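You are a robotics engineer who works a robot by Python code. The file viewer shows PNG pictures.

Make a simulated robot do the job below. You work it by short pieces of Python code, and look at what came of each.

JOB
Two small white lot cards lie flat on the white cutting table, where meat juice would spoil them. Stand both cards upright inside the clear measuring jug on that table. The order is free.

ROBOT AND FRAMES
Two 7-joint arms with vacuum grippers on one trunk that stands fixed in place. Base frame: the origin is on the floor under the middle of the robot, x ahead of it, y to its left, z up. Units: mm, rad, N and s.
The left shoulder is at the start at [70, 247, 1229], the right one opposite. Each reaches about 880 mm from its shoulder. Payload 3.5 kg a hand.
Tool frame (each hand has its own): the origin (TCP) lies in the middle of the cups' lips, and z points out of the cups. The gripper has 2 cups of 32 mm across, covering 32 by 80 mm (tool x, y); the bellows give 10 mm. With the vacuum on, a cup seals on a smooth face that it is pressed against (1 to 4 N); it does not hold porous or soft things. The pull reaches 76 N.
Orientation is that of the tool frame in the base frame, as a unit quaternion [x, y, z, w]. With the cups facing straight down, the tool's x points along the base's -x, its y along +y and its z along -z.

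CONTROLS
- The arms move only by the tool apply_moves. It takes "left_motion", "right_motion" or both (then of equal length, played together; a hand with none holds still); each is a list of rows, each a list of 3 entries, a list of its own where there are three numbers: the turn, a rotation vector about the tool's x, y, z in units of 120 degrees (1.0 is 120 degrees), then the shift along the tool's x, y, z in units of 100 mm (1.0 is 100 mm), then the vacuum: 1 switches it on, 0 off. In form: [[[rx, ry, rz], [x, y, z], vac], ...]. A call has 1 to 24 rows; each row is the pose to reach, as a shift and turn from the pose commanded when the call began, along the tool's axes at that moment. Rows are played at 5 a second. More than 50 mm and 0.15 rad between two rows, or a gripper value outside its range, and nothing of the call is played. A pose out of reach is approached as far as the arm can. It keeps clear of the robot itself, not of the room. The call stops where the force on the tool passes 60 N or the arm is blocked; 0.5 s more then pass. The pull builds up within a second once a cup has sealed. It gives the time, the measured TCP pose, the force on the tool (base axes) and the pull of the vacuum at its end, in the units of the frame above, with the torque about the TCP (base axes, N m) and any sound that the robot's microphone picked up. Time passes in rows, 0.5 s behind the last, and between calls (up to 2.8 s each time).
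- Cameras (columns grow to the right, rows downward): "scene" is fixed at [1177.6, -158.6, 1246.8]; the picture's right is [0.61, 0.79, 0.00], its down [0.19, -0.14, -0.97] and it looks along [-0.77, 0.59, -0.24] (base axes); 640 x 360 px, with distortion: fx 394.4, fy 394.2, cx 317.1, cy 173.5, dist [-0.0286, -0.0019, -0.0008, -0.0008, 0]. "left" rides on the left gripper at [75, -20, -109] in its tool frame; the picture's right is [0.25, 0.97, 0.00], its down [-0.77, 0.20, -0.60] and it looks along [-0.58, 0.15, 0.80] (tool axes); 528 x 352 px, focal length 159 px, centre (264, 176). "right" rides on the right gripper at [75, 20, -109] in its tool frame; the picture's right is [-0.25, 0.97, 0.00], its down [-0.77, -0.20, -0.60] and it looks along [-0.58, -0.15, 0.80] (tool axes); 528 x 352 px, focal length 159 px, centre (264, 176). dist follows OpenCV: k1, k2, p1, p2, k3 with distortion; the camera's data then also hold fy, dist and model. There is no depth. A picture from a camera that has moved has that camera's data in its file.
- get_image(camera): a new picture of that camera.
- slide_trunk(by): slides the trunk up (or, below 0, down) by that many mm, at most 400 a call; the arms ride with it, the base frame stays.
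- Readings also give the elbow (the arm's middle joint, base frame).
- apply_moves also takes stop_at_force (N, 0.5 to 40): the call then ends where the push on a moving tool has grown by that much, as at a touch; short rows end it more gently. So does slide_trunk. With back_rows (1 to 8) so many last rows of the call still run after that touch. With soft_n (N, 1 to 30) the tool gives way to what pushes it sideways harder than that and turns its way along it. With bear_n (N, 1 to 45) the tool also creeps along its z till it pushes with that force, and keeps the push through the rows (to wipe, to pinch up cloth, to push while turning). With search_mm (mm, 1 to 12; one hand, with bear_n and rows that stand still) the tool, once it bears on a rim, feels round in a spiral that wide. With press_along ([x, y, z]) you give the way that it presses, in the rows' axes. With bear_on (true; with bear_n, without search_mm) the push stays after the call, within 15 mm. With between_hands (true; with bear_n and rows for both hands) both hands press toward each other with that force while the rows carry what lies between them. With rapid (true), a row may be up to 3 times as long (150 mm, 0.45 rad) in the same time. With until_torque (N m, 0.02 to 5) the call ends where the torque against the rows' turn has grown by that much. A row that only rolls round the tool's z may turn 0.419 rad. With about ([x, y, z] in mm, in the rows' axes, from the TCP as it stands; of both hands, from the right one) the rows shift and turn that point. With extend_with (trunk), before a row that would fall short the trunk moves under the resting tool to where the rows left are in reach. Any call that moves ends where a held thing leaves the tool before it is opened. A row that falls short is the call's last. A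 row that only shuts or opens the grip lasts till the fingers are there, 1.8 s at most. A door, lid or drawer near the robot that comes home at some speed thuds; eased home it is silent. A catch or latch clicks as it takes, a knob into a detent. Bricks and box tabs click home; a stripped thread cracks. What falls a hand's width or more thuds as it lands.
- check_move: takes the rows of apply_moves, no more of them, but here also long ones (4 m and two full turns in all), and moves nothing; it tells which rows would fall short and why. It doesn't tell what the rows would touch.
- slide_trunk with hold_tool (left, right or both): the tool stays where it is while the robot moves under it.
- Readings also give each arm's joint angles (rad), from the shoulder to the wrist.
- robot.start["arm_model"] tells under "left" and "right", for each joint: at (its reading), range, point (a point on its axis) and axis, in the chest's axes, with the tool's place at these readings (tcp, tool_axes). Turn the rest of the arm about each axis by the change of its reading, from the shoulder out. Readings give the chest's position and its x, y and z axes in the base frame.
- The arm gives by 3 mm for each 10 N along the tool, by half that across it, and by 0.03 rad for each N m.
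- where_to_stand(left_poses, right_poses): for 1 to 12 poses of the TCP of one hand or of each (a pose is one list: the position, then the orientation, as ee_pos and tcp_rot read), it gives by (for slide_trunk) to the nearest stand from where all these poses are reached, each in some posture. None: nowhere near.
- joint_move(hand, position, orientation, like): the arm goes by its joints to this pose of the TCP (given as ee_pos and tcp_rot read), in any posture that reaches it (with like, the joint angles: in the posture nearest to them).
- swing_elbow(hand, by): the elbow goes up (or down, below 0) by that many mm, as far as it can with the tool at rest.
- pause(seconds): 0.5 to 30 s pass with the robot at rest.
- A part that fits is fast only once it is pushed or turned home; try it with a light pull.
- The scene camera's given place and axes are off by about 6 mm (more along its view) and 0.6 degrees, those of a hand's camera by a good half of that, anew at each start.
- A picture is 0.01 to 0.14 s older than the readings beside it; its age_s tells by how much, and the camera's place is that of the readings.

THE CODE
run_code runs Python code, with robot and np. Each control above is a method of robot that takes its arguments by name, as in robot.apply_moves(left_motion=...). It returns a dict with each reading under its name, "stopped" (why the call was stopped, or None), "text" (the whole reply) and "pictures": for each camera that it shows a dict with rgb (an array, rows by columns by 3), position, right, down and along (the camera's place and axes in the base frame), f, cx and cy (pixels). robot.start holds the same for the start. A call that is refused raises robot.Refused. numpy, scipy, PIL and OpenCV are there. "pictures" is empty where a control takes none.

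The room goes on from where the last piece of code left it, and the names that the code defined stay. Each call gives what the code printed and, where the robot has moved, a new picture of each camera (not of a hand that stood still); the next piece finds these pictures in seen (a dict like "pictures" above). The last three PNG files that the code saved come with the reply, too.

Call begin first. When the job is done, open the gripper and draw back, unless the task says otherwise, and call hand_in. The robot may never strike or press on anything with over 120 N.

Request:
begin()

```text
The code runs in /workdir/runs/start0.
time: 0.0
left_ee_pos: [340.7, 506.6, 1241.0]
left_tcp_rot: [0.0, 1.0, -0.001, 0.0]
left_wrist_force: [0.4, -0.1, 0.1]
left_wrist_torque: [0.01, 0.04, -0.02]
left_pull: 0.1
left_joint angles: [2.738, -0.105, -1.208, 1.974, -0.784, -0.965, -0.49]
left_elbow: [222.7, 237.8, 1556.3]
right_ee_pos: [456.0, 48.3, 1293.1]
right_tcp_rot: [0.0, 1.0, 0.001, 0.0]
right_wrist_force: [0.1, -0.6, -1.1]
right_wrist_torque: [0.05, 0.03, 0.01]
right_pull: 0.0
right_joint angles: [2.66, -0.152, 1.011, 1.374, 1.054, -1.194, -0.04]
right_elbow: [247.1, -168.2, 1530.7]
trunk travel left (down, up): [-725.0, 115.0]
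chest position: [0.3, 0.6, 1230.2]
chest axes: [[1.0, 0.0, -0.0001], [0.0, 1.0, -0.0002], [0.0001, 0.0002, 1.0]]
at 0 s; pictures: scene, right, left
```

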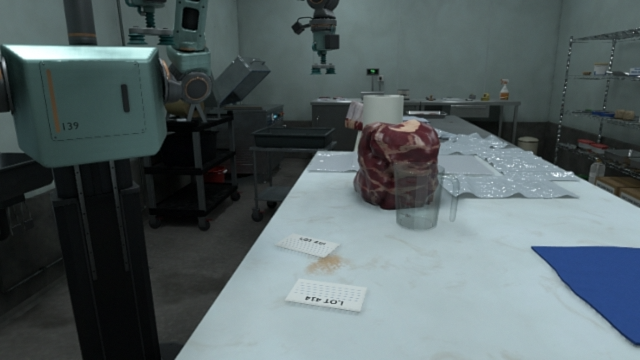

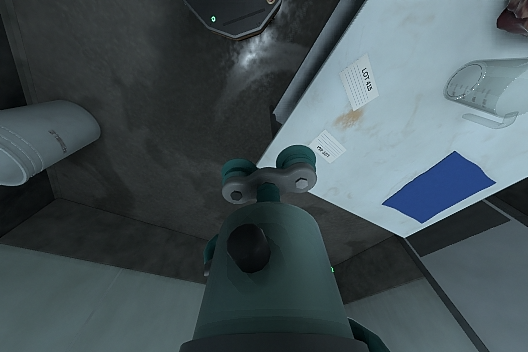

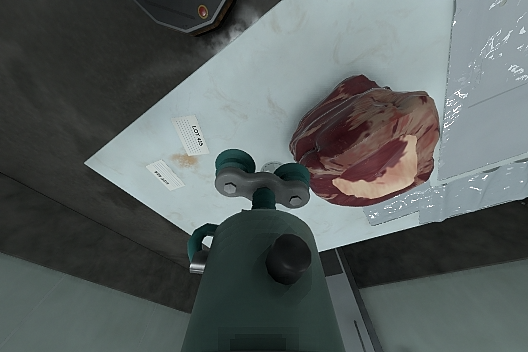

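```python
import numpy as np, cv2, json
from PIL import Image
S=robot.start
print(S.keys())
print(S['text'] if 'text' in S else '')
print(S['arm_model'])
for k,p in S['pictures'].items():
    print(k,{a:(b if a!='rgb' else b.shape) for a,b in p.items()})
def up(p,name,s=3,box=None):
    im=Image.fromarray(np.asarray(p['rgb']).astype(np.uint8))
    if box: im=im.crop(box)
    im.resize((im.width*s,im.height*s),Image.BICUBIC).save(name)
up(S['pictures']['scene'],'a.png',4,(240,80,560,330))
up(S['pictures']['right'],'b.png',4,(250,0,528,240))
up(S['pictures']['left'],'c.png',4,(70,60,370,260))
```

```text
dict_keys(['stopped', 'text', 'time', 'left_ee_pos', 'left_tcp_rot', 'left_wrist_force', 'left_wrist_torque', 'left_pull', 'left_joint angles', 'left_elbow', 'right_ee_pos', 'right_tcp_rot', 'right_wrist_force', 'right_wrist_torque', 'right_pull', 'right_joint angles', 'right_elbow', 'trunk travel left (down, up)', 'chest position', 'chest axes', 'pictures', 'arm_model'])
time: 0.0
left_ee_pos: [340.7, 506.6, 1241.0]
left_tcp_rot: [0.0, 1.0, -0.001, 0.0]
left_wrist_force: [0.4, -0.1, 0.1]
left_wrist_torque: [0.01, 0.04, -0.02]
left_pull: 0.1
left_joint angles: [2.738, -0.105, -1.208, 1.974, -0.784, -0.965, -0.49]
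left_elbow: [222.7, 237.8, 1556.3]
right_ee_pos: [456.0, 48.3, 1293.1]
right_tcp_rot: [0.0, 1.0, 0.001, 0.0]
right_wrist_force: [0.1, -0.6, -1.1]
right_wrist_torque: [0.05, 0.03, 0.01]
right_pull: 0.0
right_joint angles: [2.66, -0.152, 1.011, 1.374, 1.054, -1.194, -0.04]
right_elbow: [247.1, -168.2, 1530.7]
trunk travel left (down, up): [-725.0, 115.0]
chest position: [0.3, 0.6, 1230.2]
chest axes: [[1.0, 0.0, -0.0001], [0.0, 1.0, -0.0002], [0.0001, 0.0002, 1.0]]
{'left': {'at': [2.7379, -0.10542, -1.20829, 1.97379, -0.78295, -0.96499, -0.48991], 'range': [[-1.15192, 2.96706], [-0.40143, 2.56563], [-2.56563, 2.56563], [0.03491, 2.51327], [-1.46608, 1.46608], [-2.00713, 2.00713], [-3.00197, 3.00197]], 'point': [[69.9, 174.0, 0.1], [69.9, 246.5, 0.1], [111.7, 235.2, 98.1], [220.7, 237.8, 325.3], [283.0, 475.7, 247.6], [339.4, 505.8, 203.3], [339.4, 505.8, 148.3]], 'axis': [[0.0, -1.0, -0.0002], [-0.9197, -0.0001, 0.3927], [-0.3905, 0.1053, -0.9145], [-0.8452, 0.3526, 0.4015], [0.5023, 0.2678, 0.8222], [0.4705, -0.8824, -0.0001], [-0.0002, -0.0002, 1.0]], 'slides': [False, False, False, False, False, False, False], 'tcp': [339.4, 505.8, 13.3], 'tool_axes': [[-1.0, 0.0, -0.0002], [0.0, 1.0, 0.0002], [0.0002, 0.0002, -1.0]]}, 'right': {'at': [2.66058, -0.15202, 1.01037, 1.37427, 1.05505, -1.19415, -0.04032], 'range': [[-1.15192, 2.96706], [-0.40143, 2.56563], [-2.56563, 2.56563], [0.03491, 2.51327], [-1.46608, 1.46608], [-2.00713, 2.00713], [-3.00197, 3.00197]], 'point': [[69.9, -174.4, 0.1], [69.9, -246.9, 0.0], [118.9, -230.7, 94.0], [246.0, -166.9, 302.0], [383.7, 50.5, 284.4], [455.9, 47.6, 255.8], [455.9, 47.6, 200.8]], 'axis': [[0.0, -1.0, -0.0002], [0.8866, 0.0001, -0.4625], [0.4572, 0.1513, 0.8764], [-0.7882, 0.5253, 0.3205], [-0.3679, 0.0152, -0.9297], [-0.0404, -0.9992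, -0.0004], [-0.0005, 0.0004, -1.0]], 'slides': [False, False, False, False, False, False, False], 'tcp': [455.8, 47.7, 65.8], 'tool_axes': [[-1.0, 0.0001, 0.0005], [0.0001, 1.0, 0.0004], [-0.0005, 0.0004, -1.0]]}}
scene {'position': array([1177.6, -158.6, 1246.8]), 'right': array([0.6093, 0.793 , 0.    ]), 'down': array([ 0.1872, -0.1438, -0.9717]), 'along': array([-0.7705,  0.592 , -0.2361]), 'f': 394.4, 'cx': 317.1, 'cy': 173.5, 'fy': 394.2, 'dist': array([-0.0286, -0.0019, -0.0008, -0.0008,  0.    ]), 'model': 'radial', 'age_s': 0.057, 'rgb': (360, 640, 3)}
right {'position': array([ 380.3,   67.8, 1403.4]), 'right': array([ 2.531e-01,  9.675e-01, -4.000e-04]), 'down': array([ 0.7711, -0.2015,  0.604 ]), 'along': array([ 0.5842, -0.1532, -0.797 ]), 'f': 159.1, 'cx': 264.0, 'cy': 176.0, 'age_s': 0.043, 'rgb': (352, 528, 3)}
left {'position': array([ 265.5,  485.3, 1349.6]), 'right': array([-2.535e-01,  9.673e-01, -3.000e-04]), 'down': array([0.7713, 0.2023, 0.6034]), 'along': array([ 0.5837,  0.1528, -0.7974]), 'f': 159.1, 'cx': 264.0, 'cy': 176.0, 'age_s': 0.03, 'rgb': (352, 528, 3)}
at 0 s; pictures: a.png, b.png, c.png
```

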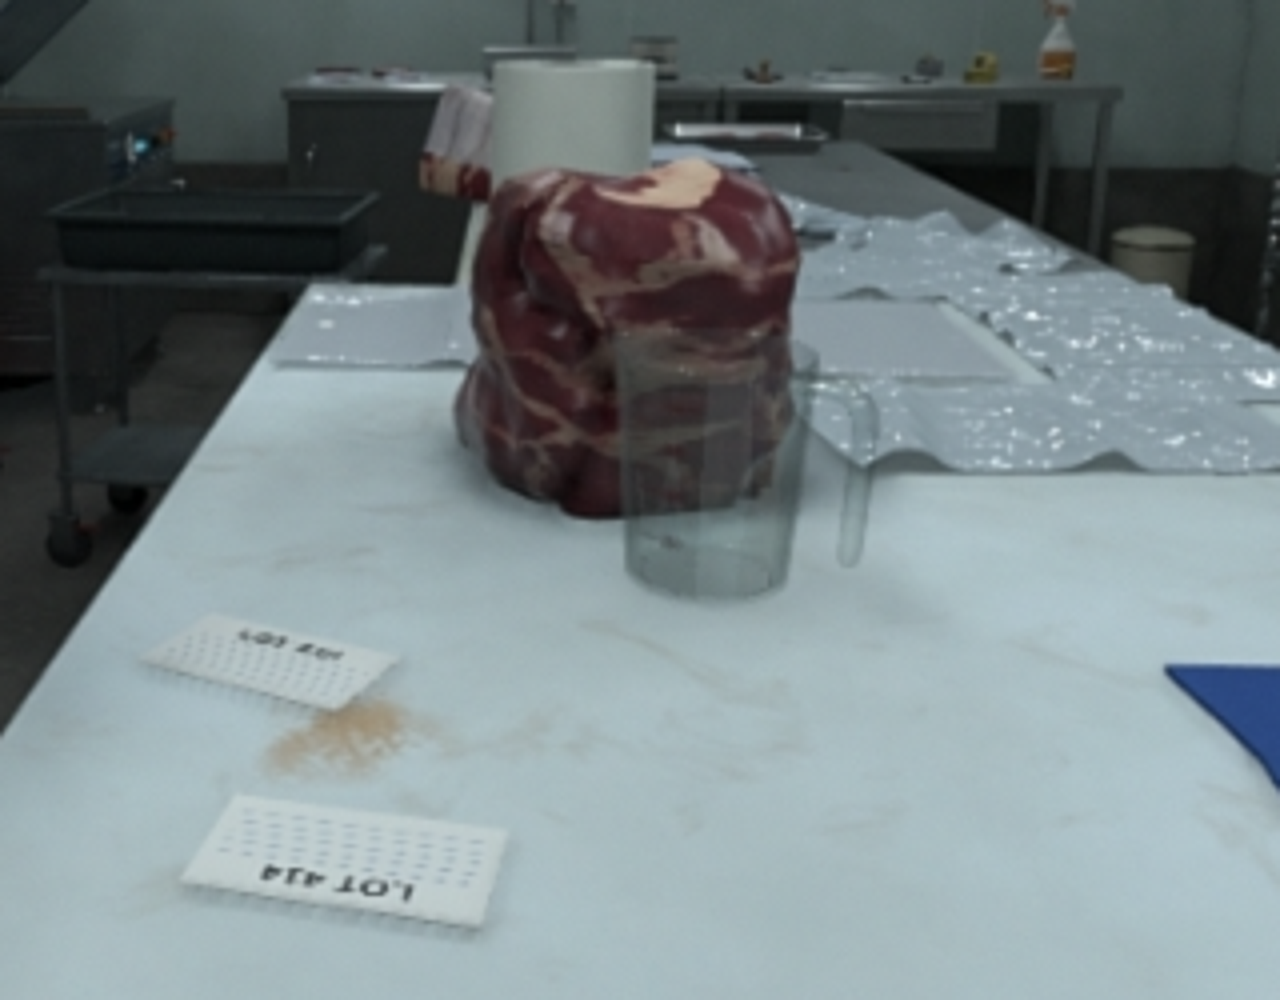

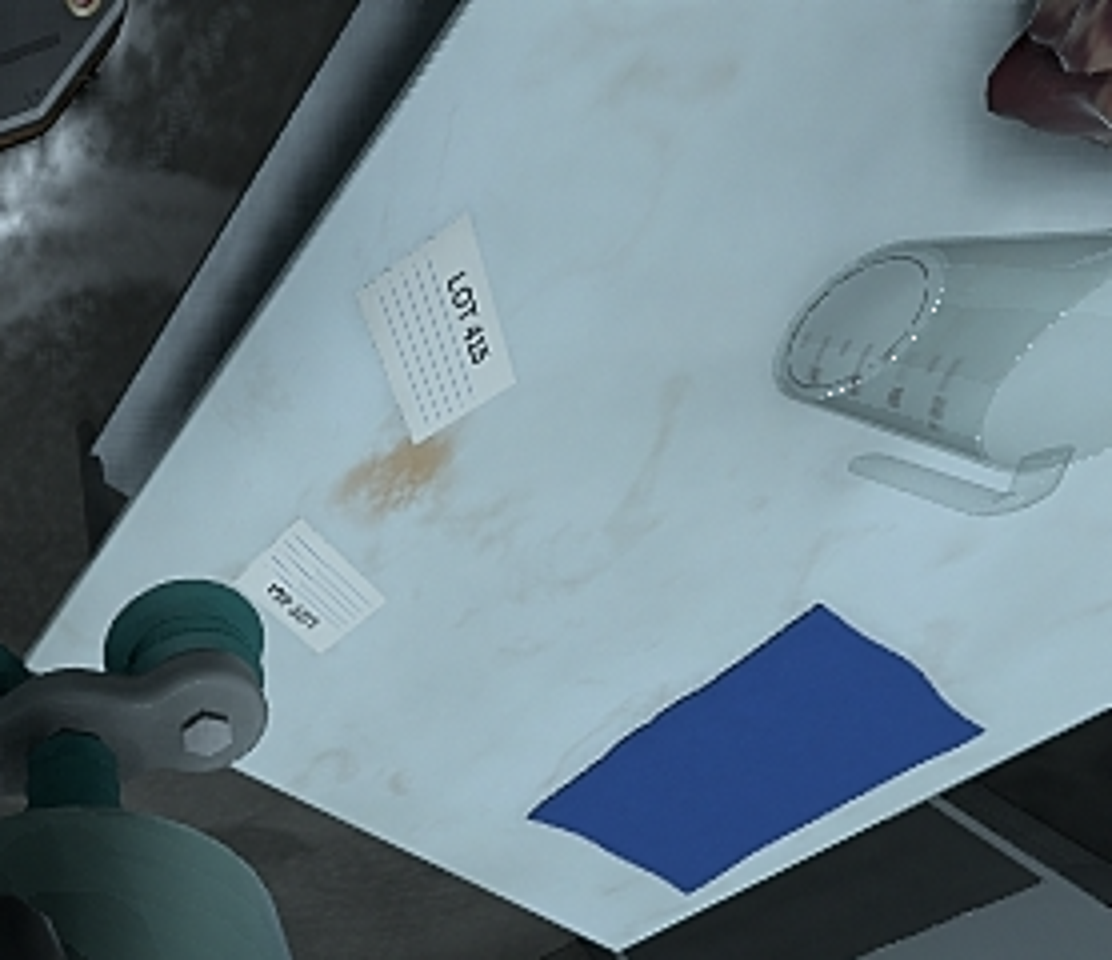

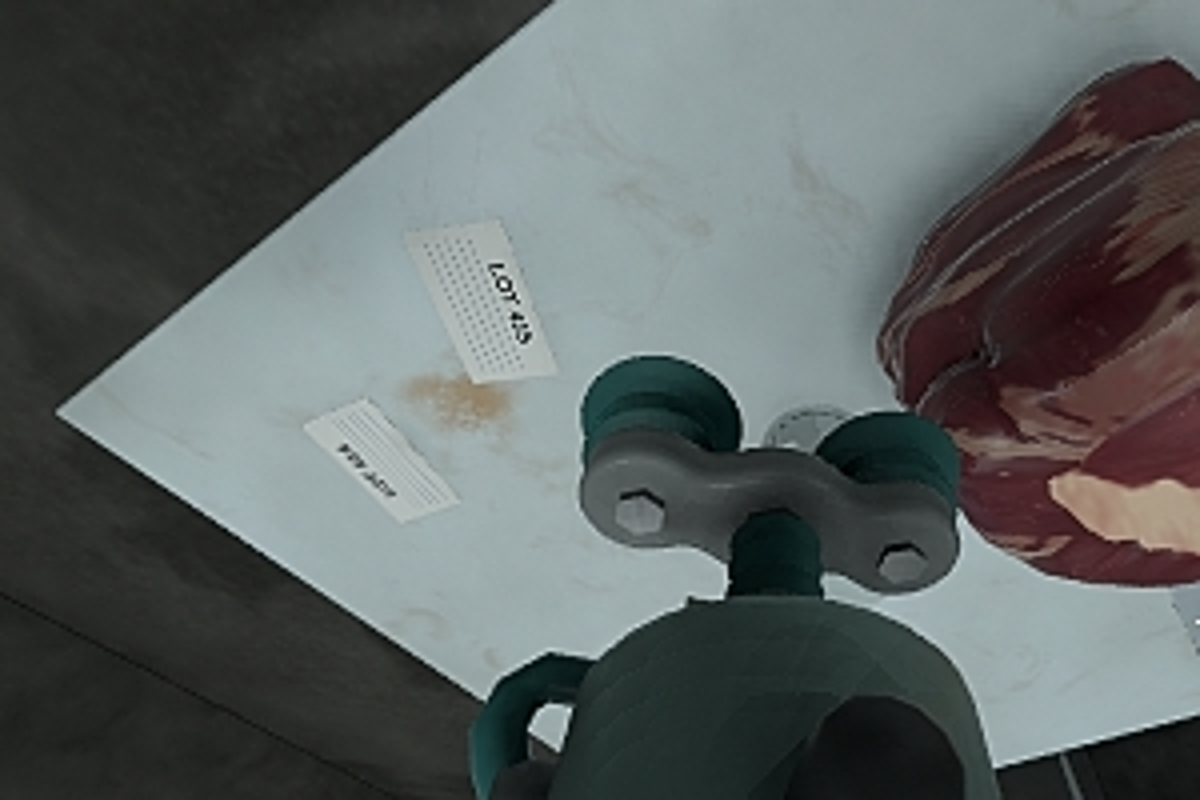

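```python
from scipy.spatial.transform import Rotation as Rot
np.set_printoptions(precision=1,suppress=True,linewidth=160)
def ray(p,u,v):
    fy=p.get('fy',p['f'])
    if 'dist' in p and p['dist'] is not None:
        K=np.array([[p['f'],0,p['cx']],[0,fy,p['cy']],[0,0,1]])
        x,y=cv2.undistortPoints(np.array([[[u,v]]],float),K,np.array(p['dist'],float))[0,0]
    else: x,y=(u-p['cx'])/p['f'],(v-p['cy'])/fy
    d=x*np.array(p['right'])+y*np.array(p['down'])+np.array(p['along'])
    return np.array(p['position'],float),d/np.linalg.norm(d)
def proj(p,X):
    X=np.atleast_2d(np.array(X,float))-p['position']
    c=np.stack([X@p['right'],X@p['down'],X@p['along']],1)
    x,y=c[:,0]/c[:,2],c[:,1]/c[:,2]
    if 'dist' in p and p['dist'] is not None:
        k1,k2,p1,p2,k3=p['dist']; r2=x*x+y*y; g=1+k1*r2+k2*r2*r2+k3*r2**3
        x,y=x*g+2*p1*x*y+p2*(r2+2*x*x), y*g+p1*(r2+2*y*y)+2*p2*x*y
    return np.stack([x*p['f']+p['cx'],y*p.get('fy',p['f'])+p['cy']],1)
def tri(rs):
    A=np.zeros((3,3));b=np.zeros(3)
    for o,d in rs:
        M=np.eye(3)-np.outer(d,d);A+=M;b+=M@o
    X=np.linalg.solve(A,b)
    return X,np.array([np.linalg.norm(np.cross(X-o,d)) for o,d in rs])
def onz(p,u,v,z):
    o,d=ray(p,u,v);return o+d*(z-o[2])/d[2]
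def uc(pt,box,s): return (box[0]+(pt[0]+.5)/s-.5, box[1]+(pt[1]+.5)/s-.5)
P0=S['pictures']
sc=[(140,657),(213,614),(400,657),(335,711),(236,795),(508,829),(486,928),(180,880)]
ri=[(357,291),(467,212),(517,381),(415,444),(302,518),(385,601),(322,653),(233,583)]
le=[(404,232),(499,219),(557,374),(474,383),(365,397),(461,501),(405,524),(303,425)]
Xs=[]
for a,b,c in zip(sc,ri,le):
    X,e=tri([ray(P0['scene'],*uc(a,(240,80),4)),ray(P0['right'],*uc(b,(250,0),4)),ray(P0['left'],*uc(c,(70,60),4))])
    print(X,e);Xs.append(X)
Xs=np.array(Xs)
for k in (0,4):
    print([np.linalg.norm(Xs[k+i]-Xs[k+(i+1)%4]) for i in range(4)],Xs[k:k+4].mean(0))
```

```text
[470.1 261.3 884.4] [3.9 4.6 1. ]
[443.4 328.2 885. ] [4.  4.2 0.5]
[558.9 375.3 885.2] [4.2 4.2 1.3]
[587.  307.3 882.9] [3.9 4.2 0.7]
[625.3 218.2 882.3] [3.3 2.6 1.5]
[726.7 292.5 881.9] [6.2 5.3 1.3]
[772.9 236.3 879. ] [4.9 5.3 1.6]
[671.1 158.4 881. ] [2.9 3.6 0.9]
[np.float64(72.05419327926118), np.float64(124.73093404805557), np.float64(73.68499953951834), np.float64(125.69258507947664)] [514.9 318.  884.4]
[np.float64(125.65386780960445), np.float64(72.8262088000578), np.float64(128.20967895183983), np.float64(75.34325804577506)] [699.  226.3 881. ]
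at 0 s; pictures: none, as the robot has not moved
```

```python
B=(240,80)
for pt in [(626,567),(790,577),(707,599),(707,545)]:
    print(pt,onz(P0['scene'],*uc(pt,B,4),882))
for pt in [(780,375),(830,398),(860,255),(945,270),(905,243),(863,321)]:
    print(pt,onz(P0['right'],*uc(pt,(250,0),4),882))
print('table corners',onz(P0['left'],*uc((57,412),(70,60),4),882),onz(P0['right'],*uc((618,950),(250,0),4),882),onz(P0['right'],*uc((468,0),(250,0),4),882), onz(P0['left'],*uc((555,0),(70,60),4),882))
up(P0['scene'],'a.png',10,(380,150,480,240))
up(P0['right'],'b.png',10,(430,45,528,135))
```

```text
(626, 567) [533.9 596.7 882. ]
(790, 577) [611.2 666.2 882. ]
(707, 599) [602.6 593.6 882. ]
(707, 545) [539.3 672.5 882. ]
(780, 375) [601.4 560.4 882. ]
(830, 398) [628.6 603.2 882. ]
(860, 255) [532.5 582.6 882. ]
(945, 270) [556.6 642.2 882. ]
(905, 243) [532.5 608.3 882. ]
(863, 321) [577.1 603.  882. ]
table corners [710.  -43.8 882. ] [1398.  641.  882.] [342.1 314.6 882. ] [306.3 359.5 882. ]
at 0 s; pictures: a.png, b.png
```

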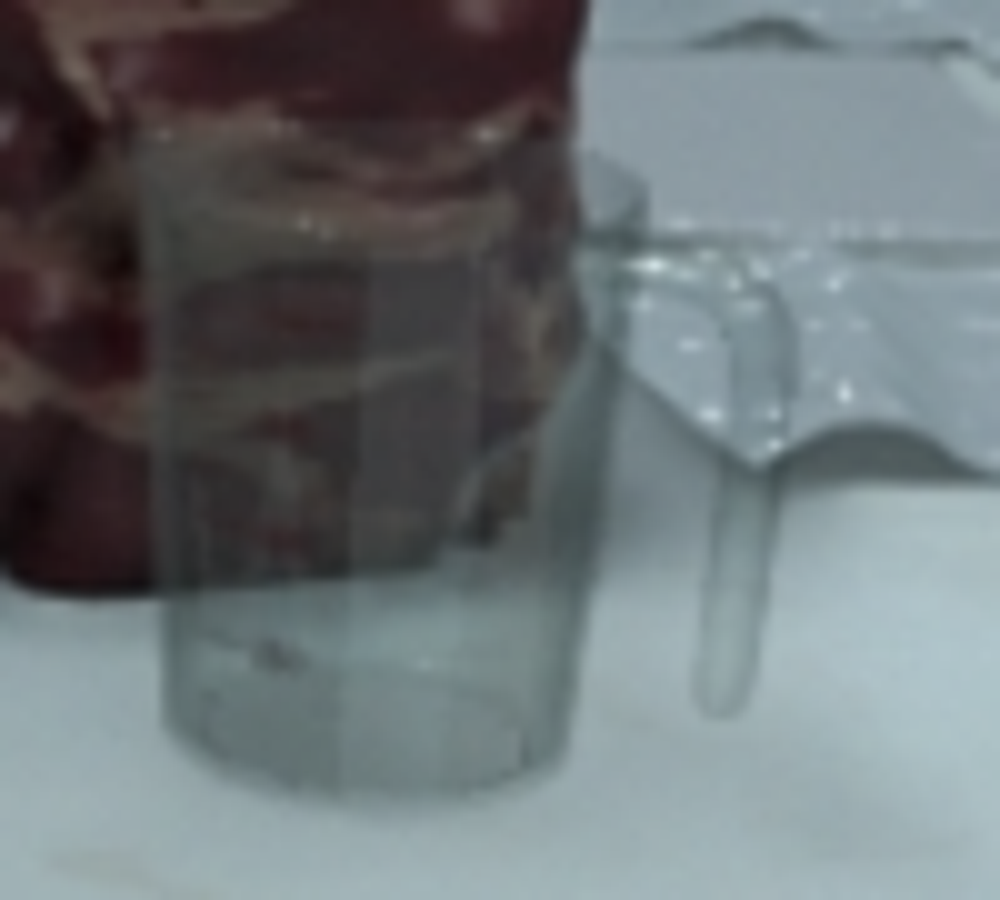

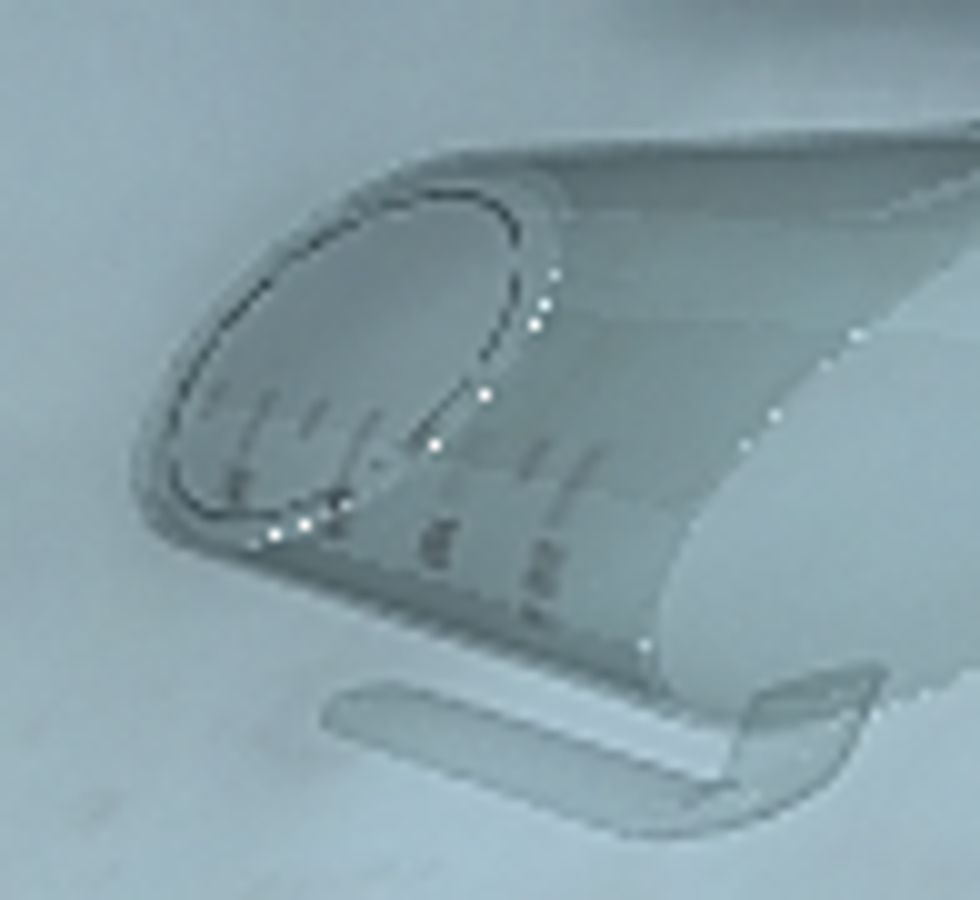

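```python
up(P0['scene'],'a.png',10,(280,0,360,90))
print(proj(P0['scene'],[[340.7,506.6,1241],[340.7,506.6,1291],[340.7,506.6,1341],[340.7,506.6,1391]]))
print('mm/px',np.dot(np.array([340.7,506.6,1241])-P0['scene']['position'],P0['scene']['along'])/394.4)
last=S
def pose(h,r=None):
    r=r or last
    return np.array(r[h+'_ee_pos'],float),Rot.from_quat(r[h+'_tcp_rot'])
vac={'left':0,'right':0}
def rows_to(h,p,R,step=35,rstep=0.12,n=None,v=None):
    p0,R0=pose(h)
    dp=R0.inv().apply(np.array(p,float)-p0); rv=(R0.inv()*R).as_rotvec()
    if n is None: n=max(1,int(np.ceil(max(np.linalg.norm(dp)/step,np.linalg.norm(rv)/rstep))))
    v=vac[h] if v is None else v
    return [[list(map(float,rv*i/n/(2*np.pi/3))),list(map(float,dp*i/n/100)),v] for i in range(1,n+1)]
def show(h,r=None):
    r=r or last
    print(h,'t',r['time'],'stop',r['stopped'],'pos',r[h+'_ee_pos'],'rot',r[h+'_tcp_rot'],'F',r[h+'_wrist_force'],'pull',r[h+'_pull'],'elb',r[h+'_elbow'],'q',r[h+'_joint angles'])
def do(**k):
    global last
    r=robot.apply_moves(**k)
    l=dict(last); l.update(r); last=l
    return r
def upd(r):
    global last
    l=dict(last); l.update(r); last=l
    return r
def go(h,p,R=None,step=35,rstep=0.12,**k):
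    if R is None: R=pose(h)[1]
    while True:
        rows=rows_to(h,p,R,step,rstep)
        r=do(**{h+'_motion':rows[:24]},**k)
        if len(rows)<=24 or r['stopped']: break
    show(h)
    if r['stopped'] or 'short' in r['text'] or 'sound' in r['text']: print(r['text'])
    return r
def chk(h,p,R):
    print(robot.check_move(**{h+'_motion':rows_to(h,p,R,n=12)})['text'])
DOWN=Rot.from_quat([0,1,0,0])
def Rz(d): return Rot.from_euler('z',d,degrees=True)
chk('left',[560,500,1200],DOWN)
```

```text
[[323.7  80.1]
 [323.8  60.5]
 [323.9  40.5]
 [323.9  20. ]]
mm/px 2.63691488336714
every row is in reach
at 0 s; pictures: scene, a.png
```

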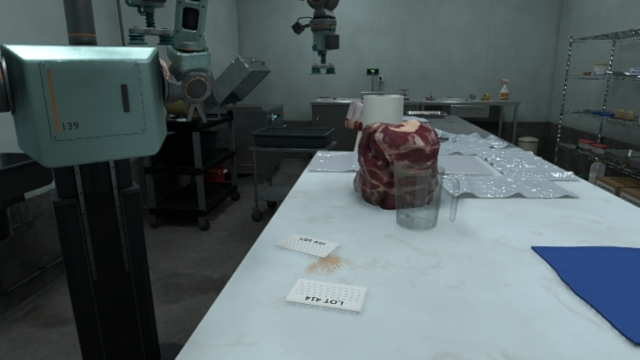

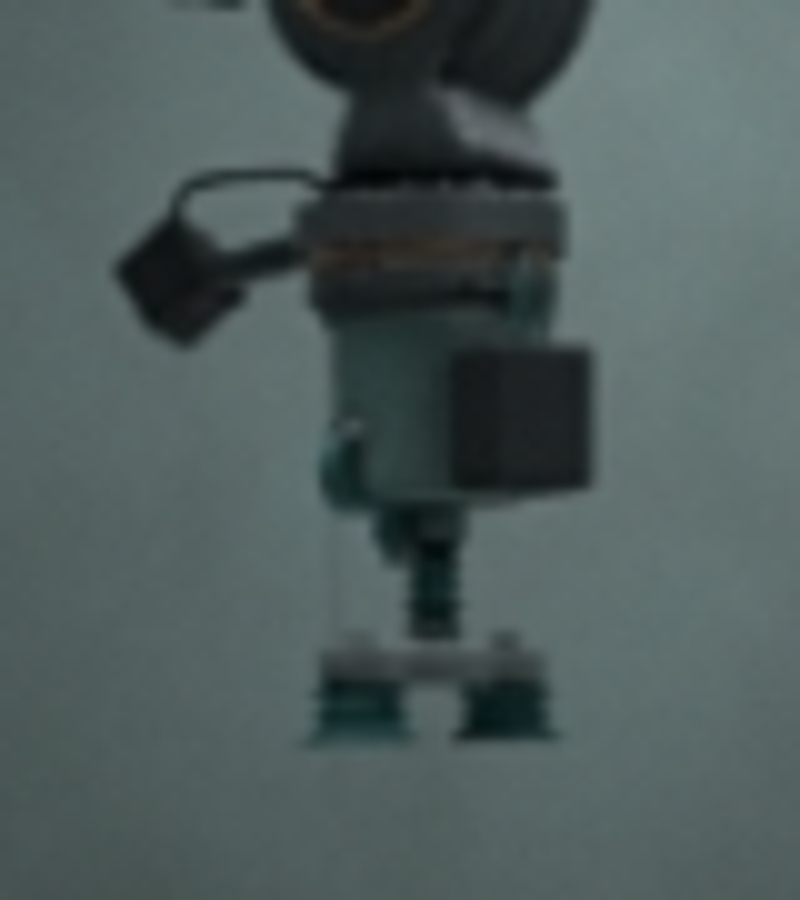

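```python
r=go('left',[620,610,1241],DOWN)
PA=r['pictures']
print(PA.keys())
up(PA['left'],'a.png',4,(164,20,464,220))
```

```text
left t 3.4 stop None pos [620.2, 610.0, 1242.0] rot [-0.001, 1.0, 0.002, 0.0] F [-0.2, -0.2, -0.1] pull 0.0 elb [342.4, 439.7, 1364.0] q [2.121, 0.538, -0.283, 0.347, -0.199, -1.691, -0.401]
dict_keys([])
Traceback (most recent call last):
  File "code5", line 5, in <module>
    up(PA['left'],'a.png',4,(164,20,464,220))
       ~~^^^^^^^^
KeyError: 'left'
at 3 s; pictures: scene, left
```

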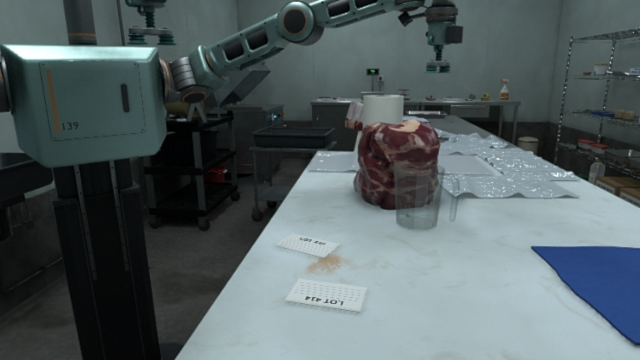

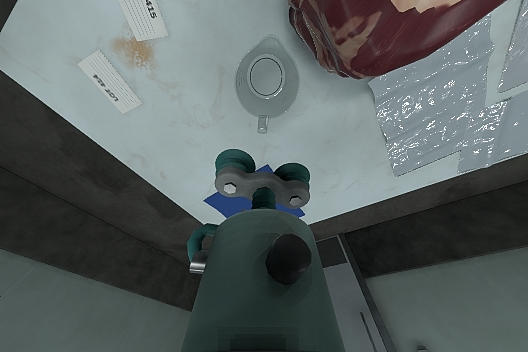

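```python
PA=dict(seen)
up(PA['left'],'a.png',8,(217,20,337,145))
print(PA['left']['position'])
```

```text
[ 545.7  590.8 1350.5]
at 3 s; pictures: a.png
```

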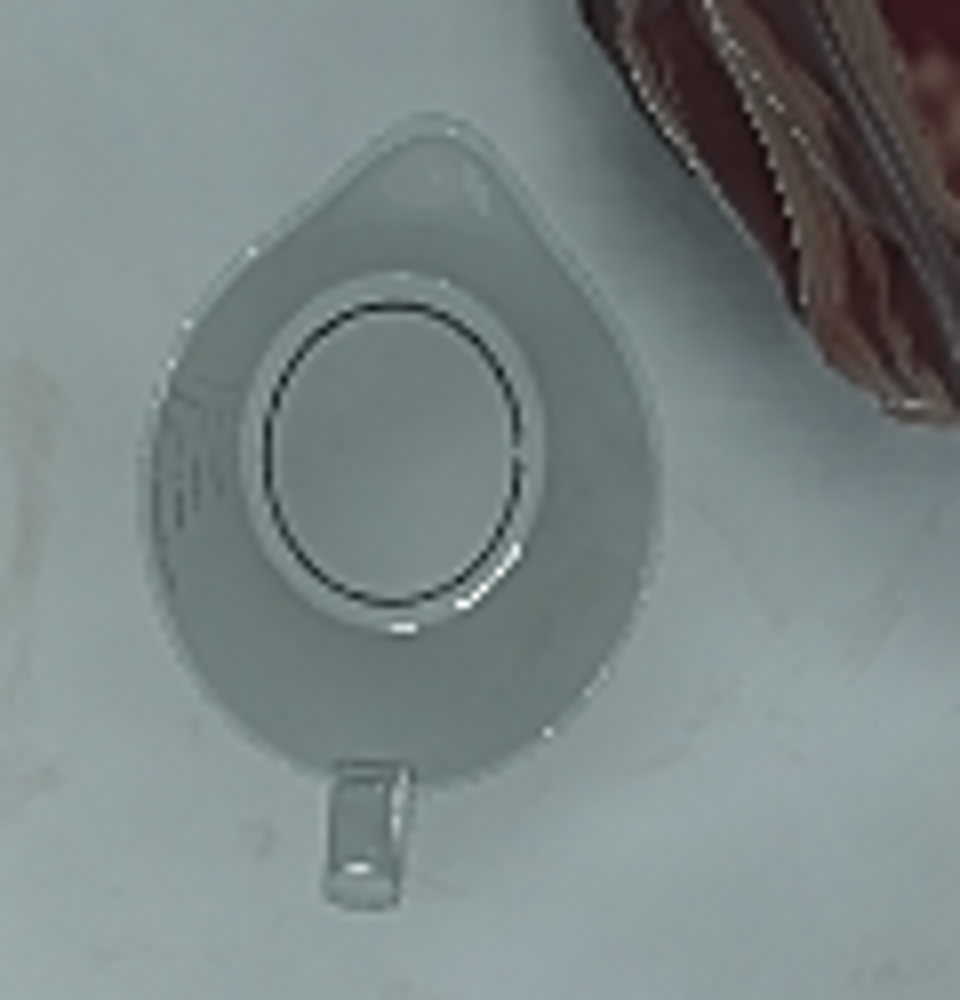

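```python
from scipy.optimize import least_squares
def fitc(obs,x0):
    def f(x):
        return [np.linalg.norm(onz(p,*uv,x[2])[:2]-x[:2])-x[3] for p,uv in obs]
    s=least_squares(f,x0);return s.x,s.fun
bA=(217,20);bR=(430,45)
ring=[(PA['left'],uc(q,bA,8)) for q in [(394,304),(521,450),(390,605),(267,455),(300,350),(487,345),(485,560),(300,560)]]+[(P0['right'],uc(q,bR,10)) for q in [(445,192),(518,245),(490,350),(420,440),(225,515),(172,440),(240,305),(340,220)]]
print('ring',fitc(ring,[570,620,885,40]))
rim=[(PA['left'],uc(q,bA,8)) for q in [(143,490),(659,480),(550,735),(188,323),(203,703),(440,783),(612,340),(165,380),(600,680)]]+[(P0['right'],uc(q,bR,10)) for q in [(648,645),(745,443),(776,414),(857,335),(670,560)]]
x,e=fitc(rim,[570,620,1020,60]);print('rim',x,e)
zr=x[2]
for n,q,z in [('spout',(435,113),zr),('handle',(362,905),zr-25),('floor',(400,273),887),('floor',(543,450),887),('floor',(400,632),887),('floor',(240,450),887),('meat',(830,360),1000),('meat',(700,185),950),('meat',(900,420),1100)]:
    print(n,onz(PA['left'],*uc(q,bA,8),z))
up(PA['left'],'a.png',8,(65,0,185,125))
```

```text
ring (array([584.9, 609.3, 871.4,  41.3]), array([-2.2, -1.8,  1.9,  0.5, -0.3, -1.6,  0.5,  2.5,  1.4,  0.2, -0.3,  0.9, -3.6, -2.5,  1.1,  3.3]))
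rim [ 586.8  607.8 1018.    58.7] [-0.4  0.5  0.4  0.3  2.1 -0.8 -1.5 -0.6  0.3 -2.1  1.   0.2  1.4 -1. ]
spout [ 515.9  595.8 1018. ]
handle [685.3 623.8 993. ]
floor [540.  597.6 887. ]
floor [570.6 651.9 887. ]
floor [631.6 622.6 887. ]
floor [594.4 561.2 887. ]
meat [ 531.8  694.1 1000. ]
meat [506.1 662.4 950. ]
meat [ 540.2  679.6 1100. ]
at 3 s; pictures: a.png
```

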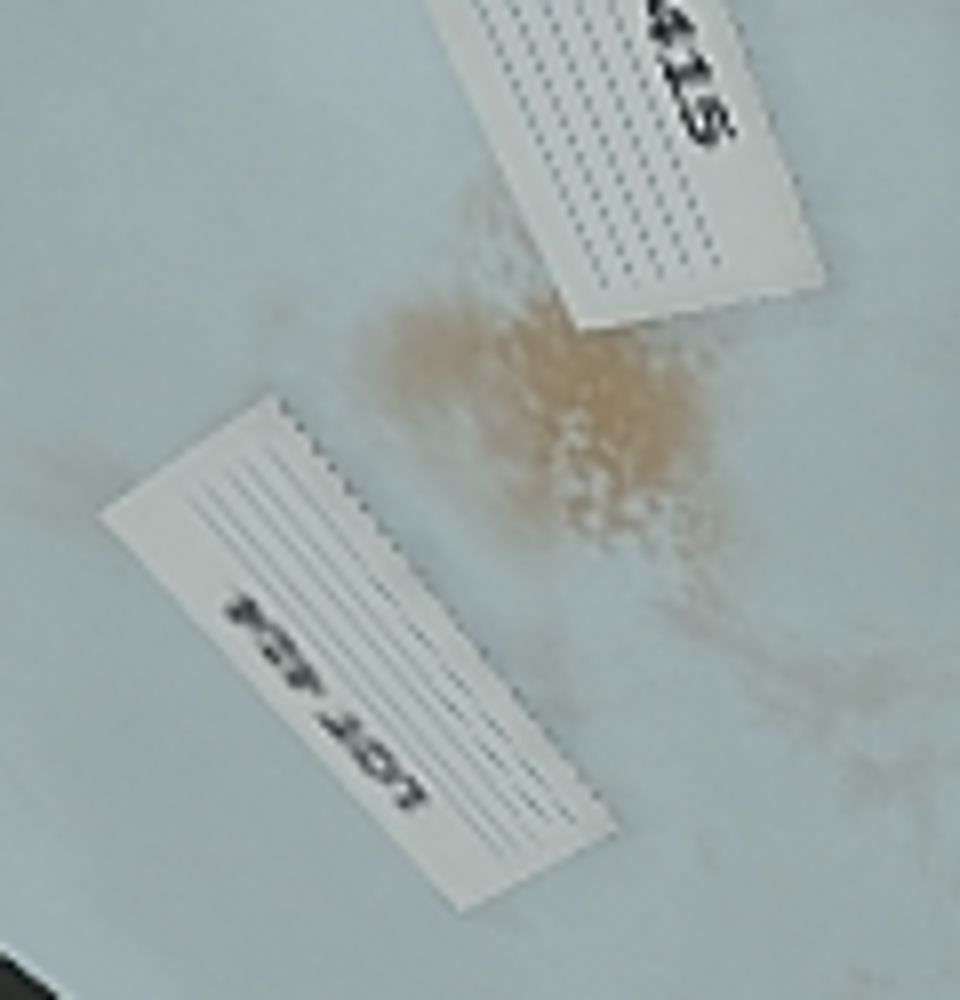

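```python
la={2:(828,285),3:(578,331),4:(276,394),5:(620,829),6:(461,913),7:(98,514)}
for i in range(8):
    rs=[ray(P0['right'],*uc(ri[i],(250,0),4)),ray(P0['left'],*uc(le[i],(70,60),4))]
    if i in la: rs.append(ray(PA['left'],*uc(la[i],(65,0),8)))
    print(i,*tri(rs))
def frame(z,y):
    z=np.array(z,float);z/=np.linalg.norm(z);y=np.array(y,float);y-=z*(y@z);y/=np.linalg.norm(y)
    return Rot.from_matrix(np.stack([np.cross(y,z),y,z],1))
def ins(az,tilt,ysign):
    a,t=np.radians([az,tilt])
    z=[np.cos(a)*np.cos(t),np.sin(a)*np.cos(t),-np.sin(t)]
    return frame(z,[0,0,ysign])
for az in (30,50,70,90):
  for ys in (1,-1):
    R=ins(az,13,ys); a=np.radians(az)
    p=np.array([586+40*np.cos(a),608+40*np.sin(a),1035])
    print(az,ys,robot.where_to_stand(left_poses=[list(map(float,p))+list(map(float,R.as_quat()))])['text'])
```

```text
0 [470.8 259.3 879.6] [2.1 2.1]
1 [443.5 326.5 881.5] [1.8 1.8]
2 [561.8 375.4 878.5] [3.9 3.2 2.8]
3 [590.3 306.2 876.5] [3.4 2.1 2.2]
4 [628.1 217.2 876.9] [2.5 3.4 2.8]
5 [730.8 290.8 874.8] [3.3 2.7 2.2]
6 [774.5 233.9 876.6] [4.  2.1 1.9]
7 [674.9 156.1 875. ] [1.9 1.3 0.9]
30 1 by: 0.0
30 -1 by: 0.0
50 1 by: 0.0
50 -1 by: 0.0
70 1 by: 0.0
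70 -1 by: 0.0
90 1 by: -100.0
90 -1 by: -100.0
at 3 s; pictures: scene
```

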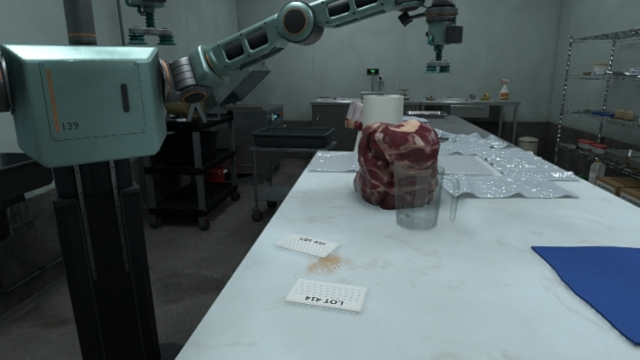

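```python
go('left',[570,380,1200],Rz(30)*DOWN)
chk('left',[575,340,980],Rz(112)*DOWN)
go('left',[575,340,1100],Rz(112)*DOWN)
```

```text
left t 5.3 stop None pos [570.5, 380.1, 1202.6] rot [-0.257, 0.966, -0.001, 0.0] F [-0.4, -0.2, -0.9] pull 0.0 elb [276.9, 288.1, 1519.8] q [2.616, 0.094, -0.295, 1.527, -0.143, -1.08, 0.344]
every row is in reach
left t 8.2 stop None pos [572.3, 338.6, 1099.3] rot [0.829, -0.559, 0.001, 0.001] F [-0.6, -0.8, -0.2] pull 0.0 elb [305.4, 331.3, 1486.0] q [2.489, 0.243, 0.054, 1.644, 0.326, -0.812, 1.609]
at 8 s; pictures: scene, left
```

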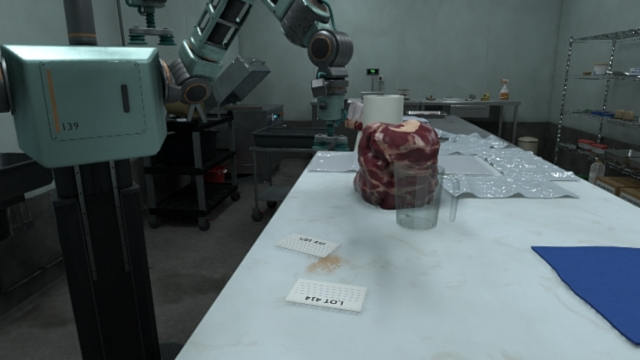

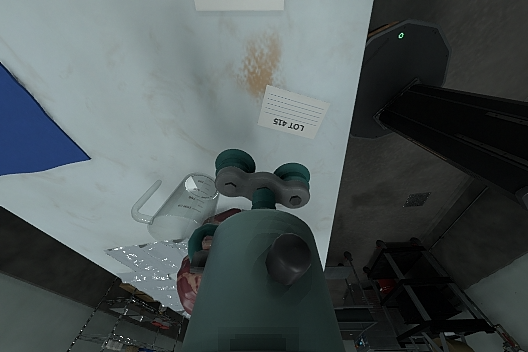

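```python
PB=dict(seen)
up(PB['left'],'a.png',10,(250,75,340,150))
up(PB['left'],'b.png',10,(125,165,230,250))
go('left',[575,340,950],Rz(112)*DOWN)
PC=robot.get_image(camera='left')['pictures']
up(PC['left'],'c.png',5,(210,50,410,210))
```

```text
left t 9.8 stop None pos [574.6, 340.7, 948.4] rot [0.829, -0.559, 0.0, 0.002] F [-0.5, -0.3, 1.1] pull 0.1 elb [373.6, 339.8, 1402.2] q [2.182, 0.272, 0.066, 1.62, 0.243, -0.539, 1.642]
at 10 s; pictures: scene, left, a.png, b.png, c.png
```

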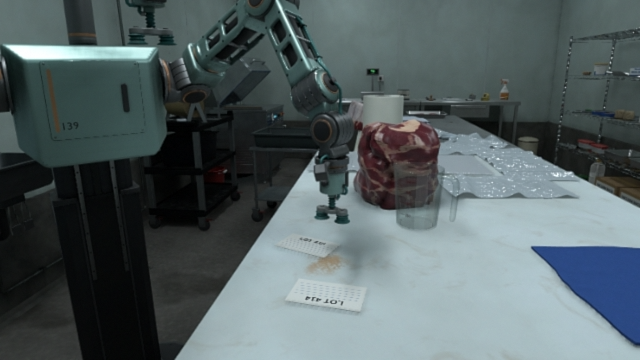

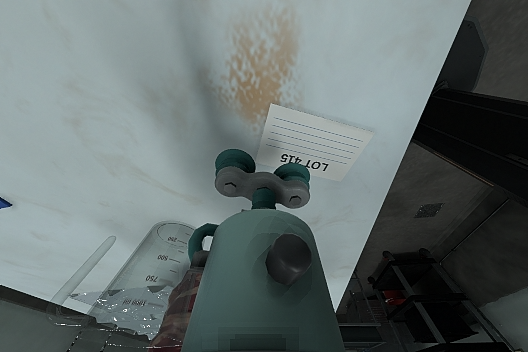

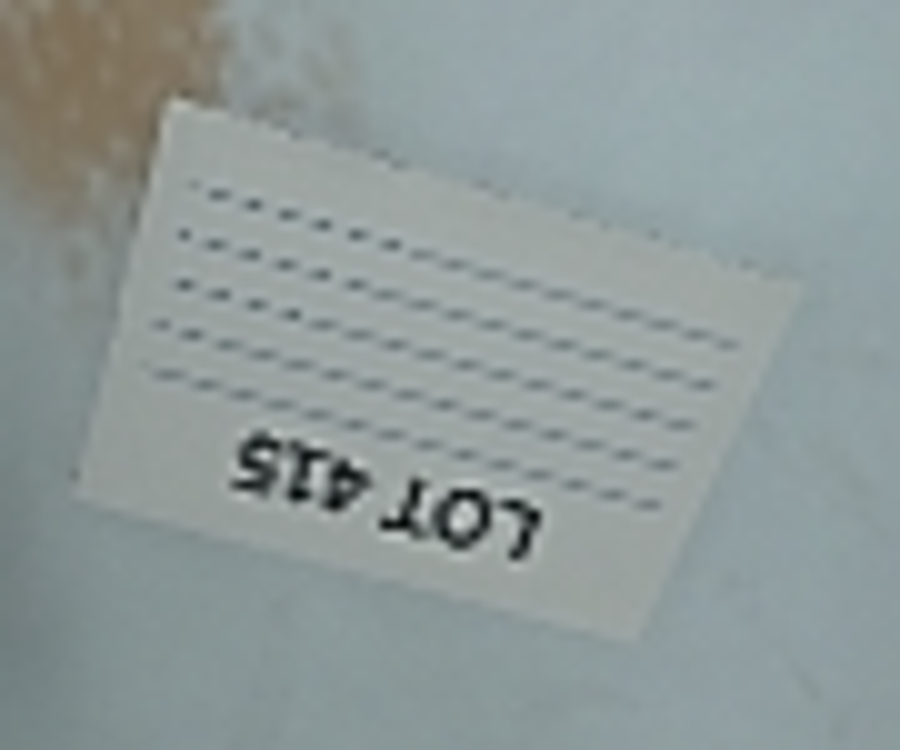

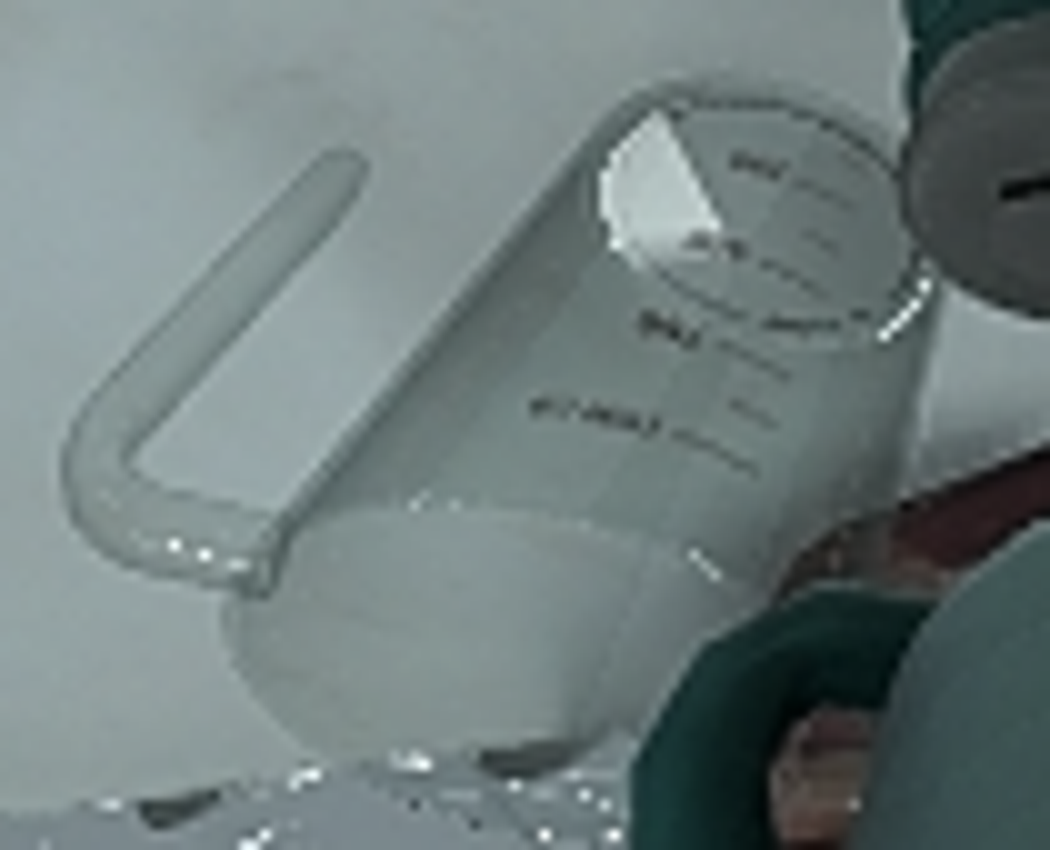

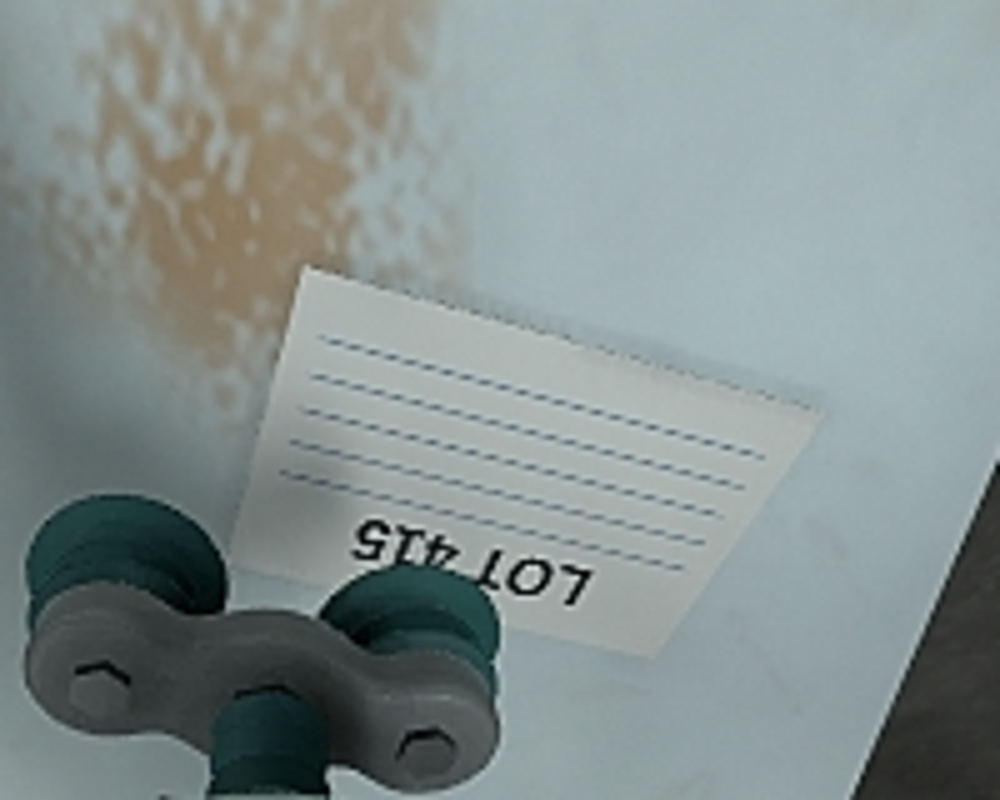

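```python
def corr(p,e):
    M=np.stack([p['right'],p['down'],p['along']],1)
    M2=M@Rot.from_rotvec(e[:3]).as_matrix()
    q=dict(p);q['position']=np.array(p['position'])+M@e[3:6];q['right'],q['down'],q['along']=M2.T
    return q
obs=[]
for i in range(8): obs.append(('left',P0['left'],i,uc(le[i],(70,60),4)))
for i in range(7): obs.append(('right',P0['right'],i,uc(ri[i],(250,0),4)))
for i in range(8): obs.append(('scene',P0['scene'],i,uc(sc[i],(240,80),4)))
for i in la: obs.append(('left',PA['left'],i,uc(la[i],(65,0),8)))
for i,q in {0:(803,285),1:(635,642),2:(75,495),3:(170,96)}.items(): obs.append(('left',PB['left'],i,uc(q,(250,75),10)))
for i,q in {0:(826,412),1:(654,657),2:(228,566),3:(304,265)}.items(): obs.append(('left',PC['left'],i,uc(q,(210,50),5)))
def cardpts(c,z,L,W):
    a=c[2];u=np.array([np.cos(a),np.sin(a),0]);v=np.array([-np.sin(a),np.cos(a),0]);o=np.array([c[0],c[1],z])
    return [o-u*L/2-v*W/2,o-u*L/2+v*W/2,o+u*L/2+v*W/2,o+u*L/2-v*W/2]
def unpack(x):
    a=cardpts(x[0:3],x[6],x[7],x[8]);b=cardpts(x[3:6],x[6],x[7],x[8])
    return a+[b[1],b[2],b[3],b[0]],{'left':x[9:15],'right':x[15:21],'scene':x[21:27]}
def res(x,extra=None):
    X,E=unpack(x);r=[]
    for c,p,i,uv in obs: r+=list((proj(corr(p,E[c]),X[i])[0]-uv)/0.4)
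    for c,s in (('left',.55),('right',.55),('scene',1)):
        r+=list(E[c][:3]/np.radians(.6*s))+list(E[c][3:]/(5*s))
    if extra: r+=extra(x)
    return np.array(r)
x0=np.r_[516,317,np.radians(22),702,224,np.radians(37),877,127,76,np.zeros(18)]
s=least_squares(res,x0,x_scale='jac');x=s.x;X,E=unpack(x)
print(x[:9],np.degrees(x[[2,5]]),np.abs(s.fun).max(),np.sqrt((s.fun**2).mean()))
for c in E: print(c,np.degrees(E[c][:3]).round(2).tolist(),E[c][3:])
print(np.array(X))
def jugfit():
    bB=(125,165)
    ring2=[(corr(p,E['left' if p is PA['left'] else 'right']),uv) for p,uv in ring]+[(corr(PB['left'],E['left']),uc(q,bB,10)) for q in [(740,100),(830,125),(890,175),(810,327),(700,305),(860,315),(602,190)]]
    rim2=[(corr(p,E['left' if p is PA['left'] else 'right']),uv) for p,uv in rim]+[(corr(PB['left'],E['left']),uc(q,bB,10)) for q in [(222,630),(265,710),(330,755),(420,502),(455,503),(580,517),(700,560)]]
    print('ring',fitc(ring2,[570,620,885,40]));print('rim',fitc(rim2,[570,620,1020,60]))
jugfit()
```

```text
[518.6 314.7   0.4 703.9 222.8   0.7 876.4 126.5  75.2] [22.4 37.4] 2.4294535130481165 0.8291737794881497
left [0.22, -0.07, -0.5] [ 1.6 -1.  -0.8]
right [-0.4, 0.05, -0.24] [-1.5  2.2  0.4]
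scene [-0.59, -0.1, 0.01] [-2.4  2.6  3.1]
[[474.5 255.8 876.4]
 [445.8 325.3 876.4]
 [562.7 373.6 876.4]
 [591.4 304.1 876.4]
 [630.8 214.2 876.4]
 [731.3 291.1 876.4]
 [777.  231.4 876.4]
 [676.5 154.5 876.4]]
ring (array([584.9, 606.9, 872.9,  41.2]), array([ 0.5, -0.4, -0.8, -0.6,  0.8,  1.3, -0.5, -0.1, -1.1, -2.6, -1.6,  1.4, -0.6, -0.3,  1.2,  2. , -0.5, -0.7, -1.3,  0.3,  1.4, -0.4,  2.7]))
rim (array([ 584.7,  606.6, 1018.3,   58.7]), array([-0.8,  0.8,  0.3,  0.2,  1.6, -1.2, -1. , -0.8,  0.3,  0.5,  0.9, -0.2,  0.1,  0.3,  0.4,  1. , -0.8, -1.1, -1.4,  0.1,  0.9]))
at 10 s; pictures: none, as the robot has not moved
```

```python
def pickpose(c,az,d,tilt,z):
    u=np.array([np.cos(az),np.sin(az),0]);t=np.radians(tilt)
    R=frame(np.array([0,0,-np.cos(t)])+u*np.sin(t),-u)
    g=np.array([c[0],c[1],z])+u*d
    return g-R.apply([0,24,0]),R
pp,Rp=pickpose(x[0:2],x[2],42,5,876.4)
print(pp)
go('left',pp+[0,0,18],Rp,step=20)
go('left',pp+[0,0,12],Rp,step=20)
r=do(left_motion=rows_to('left',pp+[0,0,-6],Rp,n=18),stop_at_force=2.5);print(r['text'])
r=upd(robot.pause(seconds=1));print(r['text'])
```

```text
[579.5 339.9 878.5]
left t 10.9 stop None pos [579.1, 341.0, 895.7] rot [0.831, -0.555, 0.024, -0.038] F [-1.0, 0.3, 0.1] pull 0.0 elb [387.2, 337.8, 1369.8] q [2.075, 0.267, 0.082, 1.618, 0.234, -0.347, 1.669]
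left t 11.6 stop None pos [580.6, 339.3, 889.7] rot [0.831, -0.555, 0.025, -0.038] F [-0.3, -0.3, 1.0] pull 0.1 elb [389.4, 337.6, 1367.1] q [2.061, 0.267, 0.086, 1.611, 0.232, -0.34, 1.67]
time: 15.7
left_ee_pos: [580.1, 339.7, 875.8]
left_tcp_rot: [0.831, -0.555, 0.024, -0.038]
left_wrist_force: [0.0, -0.3, 1.2]
left_wrist_torque: [0.01, 0.01, -0.02]
left_pull: 0.1
left_joint angles: [2.021, 0.267, 0.089, 1.587, 0.225, -0.326, 1.669]
left_elbow: [393.8, 340.4, 1353.2]
right_ee_pos: [456.0, 48.4, 1293.0]
right_tcp_rot: [0.0, 1.0, 0.001, 0.0]
right_wrist_force: [0.0, -0.5, 0.2]
right_wrist_torque: [-0.01, 0.01, 0.01]
right_pull: 0.1
right_joint angles: [2.66, -0.152, 1.011, 1.374, 1.054, -1.194, -0.04]
right_elbow: [245.8, -168.4, 1530.4]
left joints allow a turn about the tool's z of: [5.411, -1.745]
trunk travel left (down, up): [-725.0, 115.0]
chest position: [-0.2, 0.7, 1228.3]
chest axes: [[1.0, 0.0, 0.0], [0.0, 1.0, -0.0001], [0.0, 0.0001, 1.0]]
time: 16.7
left_ee_pos: [580.2, 339.6, 875.9]
left_tcp_rot: [0.831, -0.555, 0.025, -0.038]
left_wrist_force: [-0.5, 1.3, 1.5]
left_mean force: [-0.36, 0.17, 1.7]
left_wrist_torque: [0.03, 0.02, -0.03]
left_pull: 0.0
left_joint angles: [2.021, 0.267, 0.089, 1.587, 0.225, -0.326, 1.669]
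left_elbow: [394.4, 338.5, 1351.2]
right_ee_pos: [456.0, 48.5, 1293.0]
right_tcp_rot: [0.0, 1.0, 0.001, 0.0]
right_wrist_force: [0.0, -0.1, -0.7]
right_mean force: [-0.21, 0.0, 0.14]
right_wrist_torque: [-0.01, -0.02, 0.03]
right_pull: 0.1
right_joint angles: [2.66, -0.152, 1.011, 1.374, 1.054, -1.194, -0.04]
right_elbow: [245.8, -168.4, 1530.4]
trunk travel left (down, up): [-725.0, 115.0]
chest position: [-0.2, 0.8, 1228.3]
chest axes: [[1.0, 0.0, 0.0], [0.0, 1.0, -0.0001], [0.0, 0.0001, 1.0]]
at 17 s; pictures: scene, left
```

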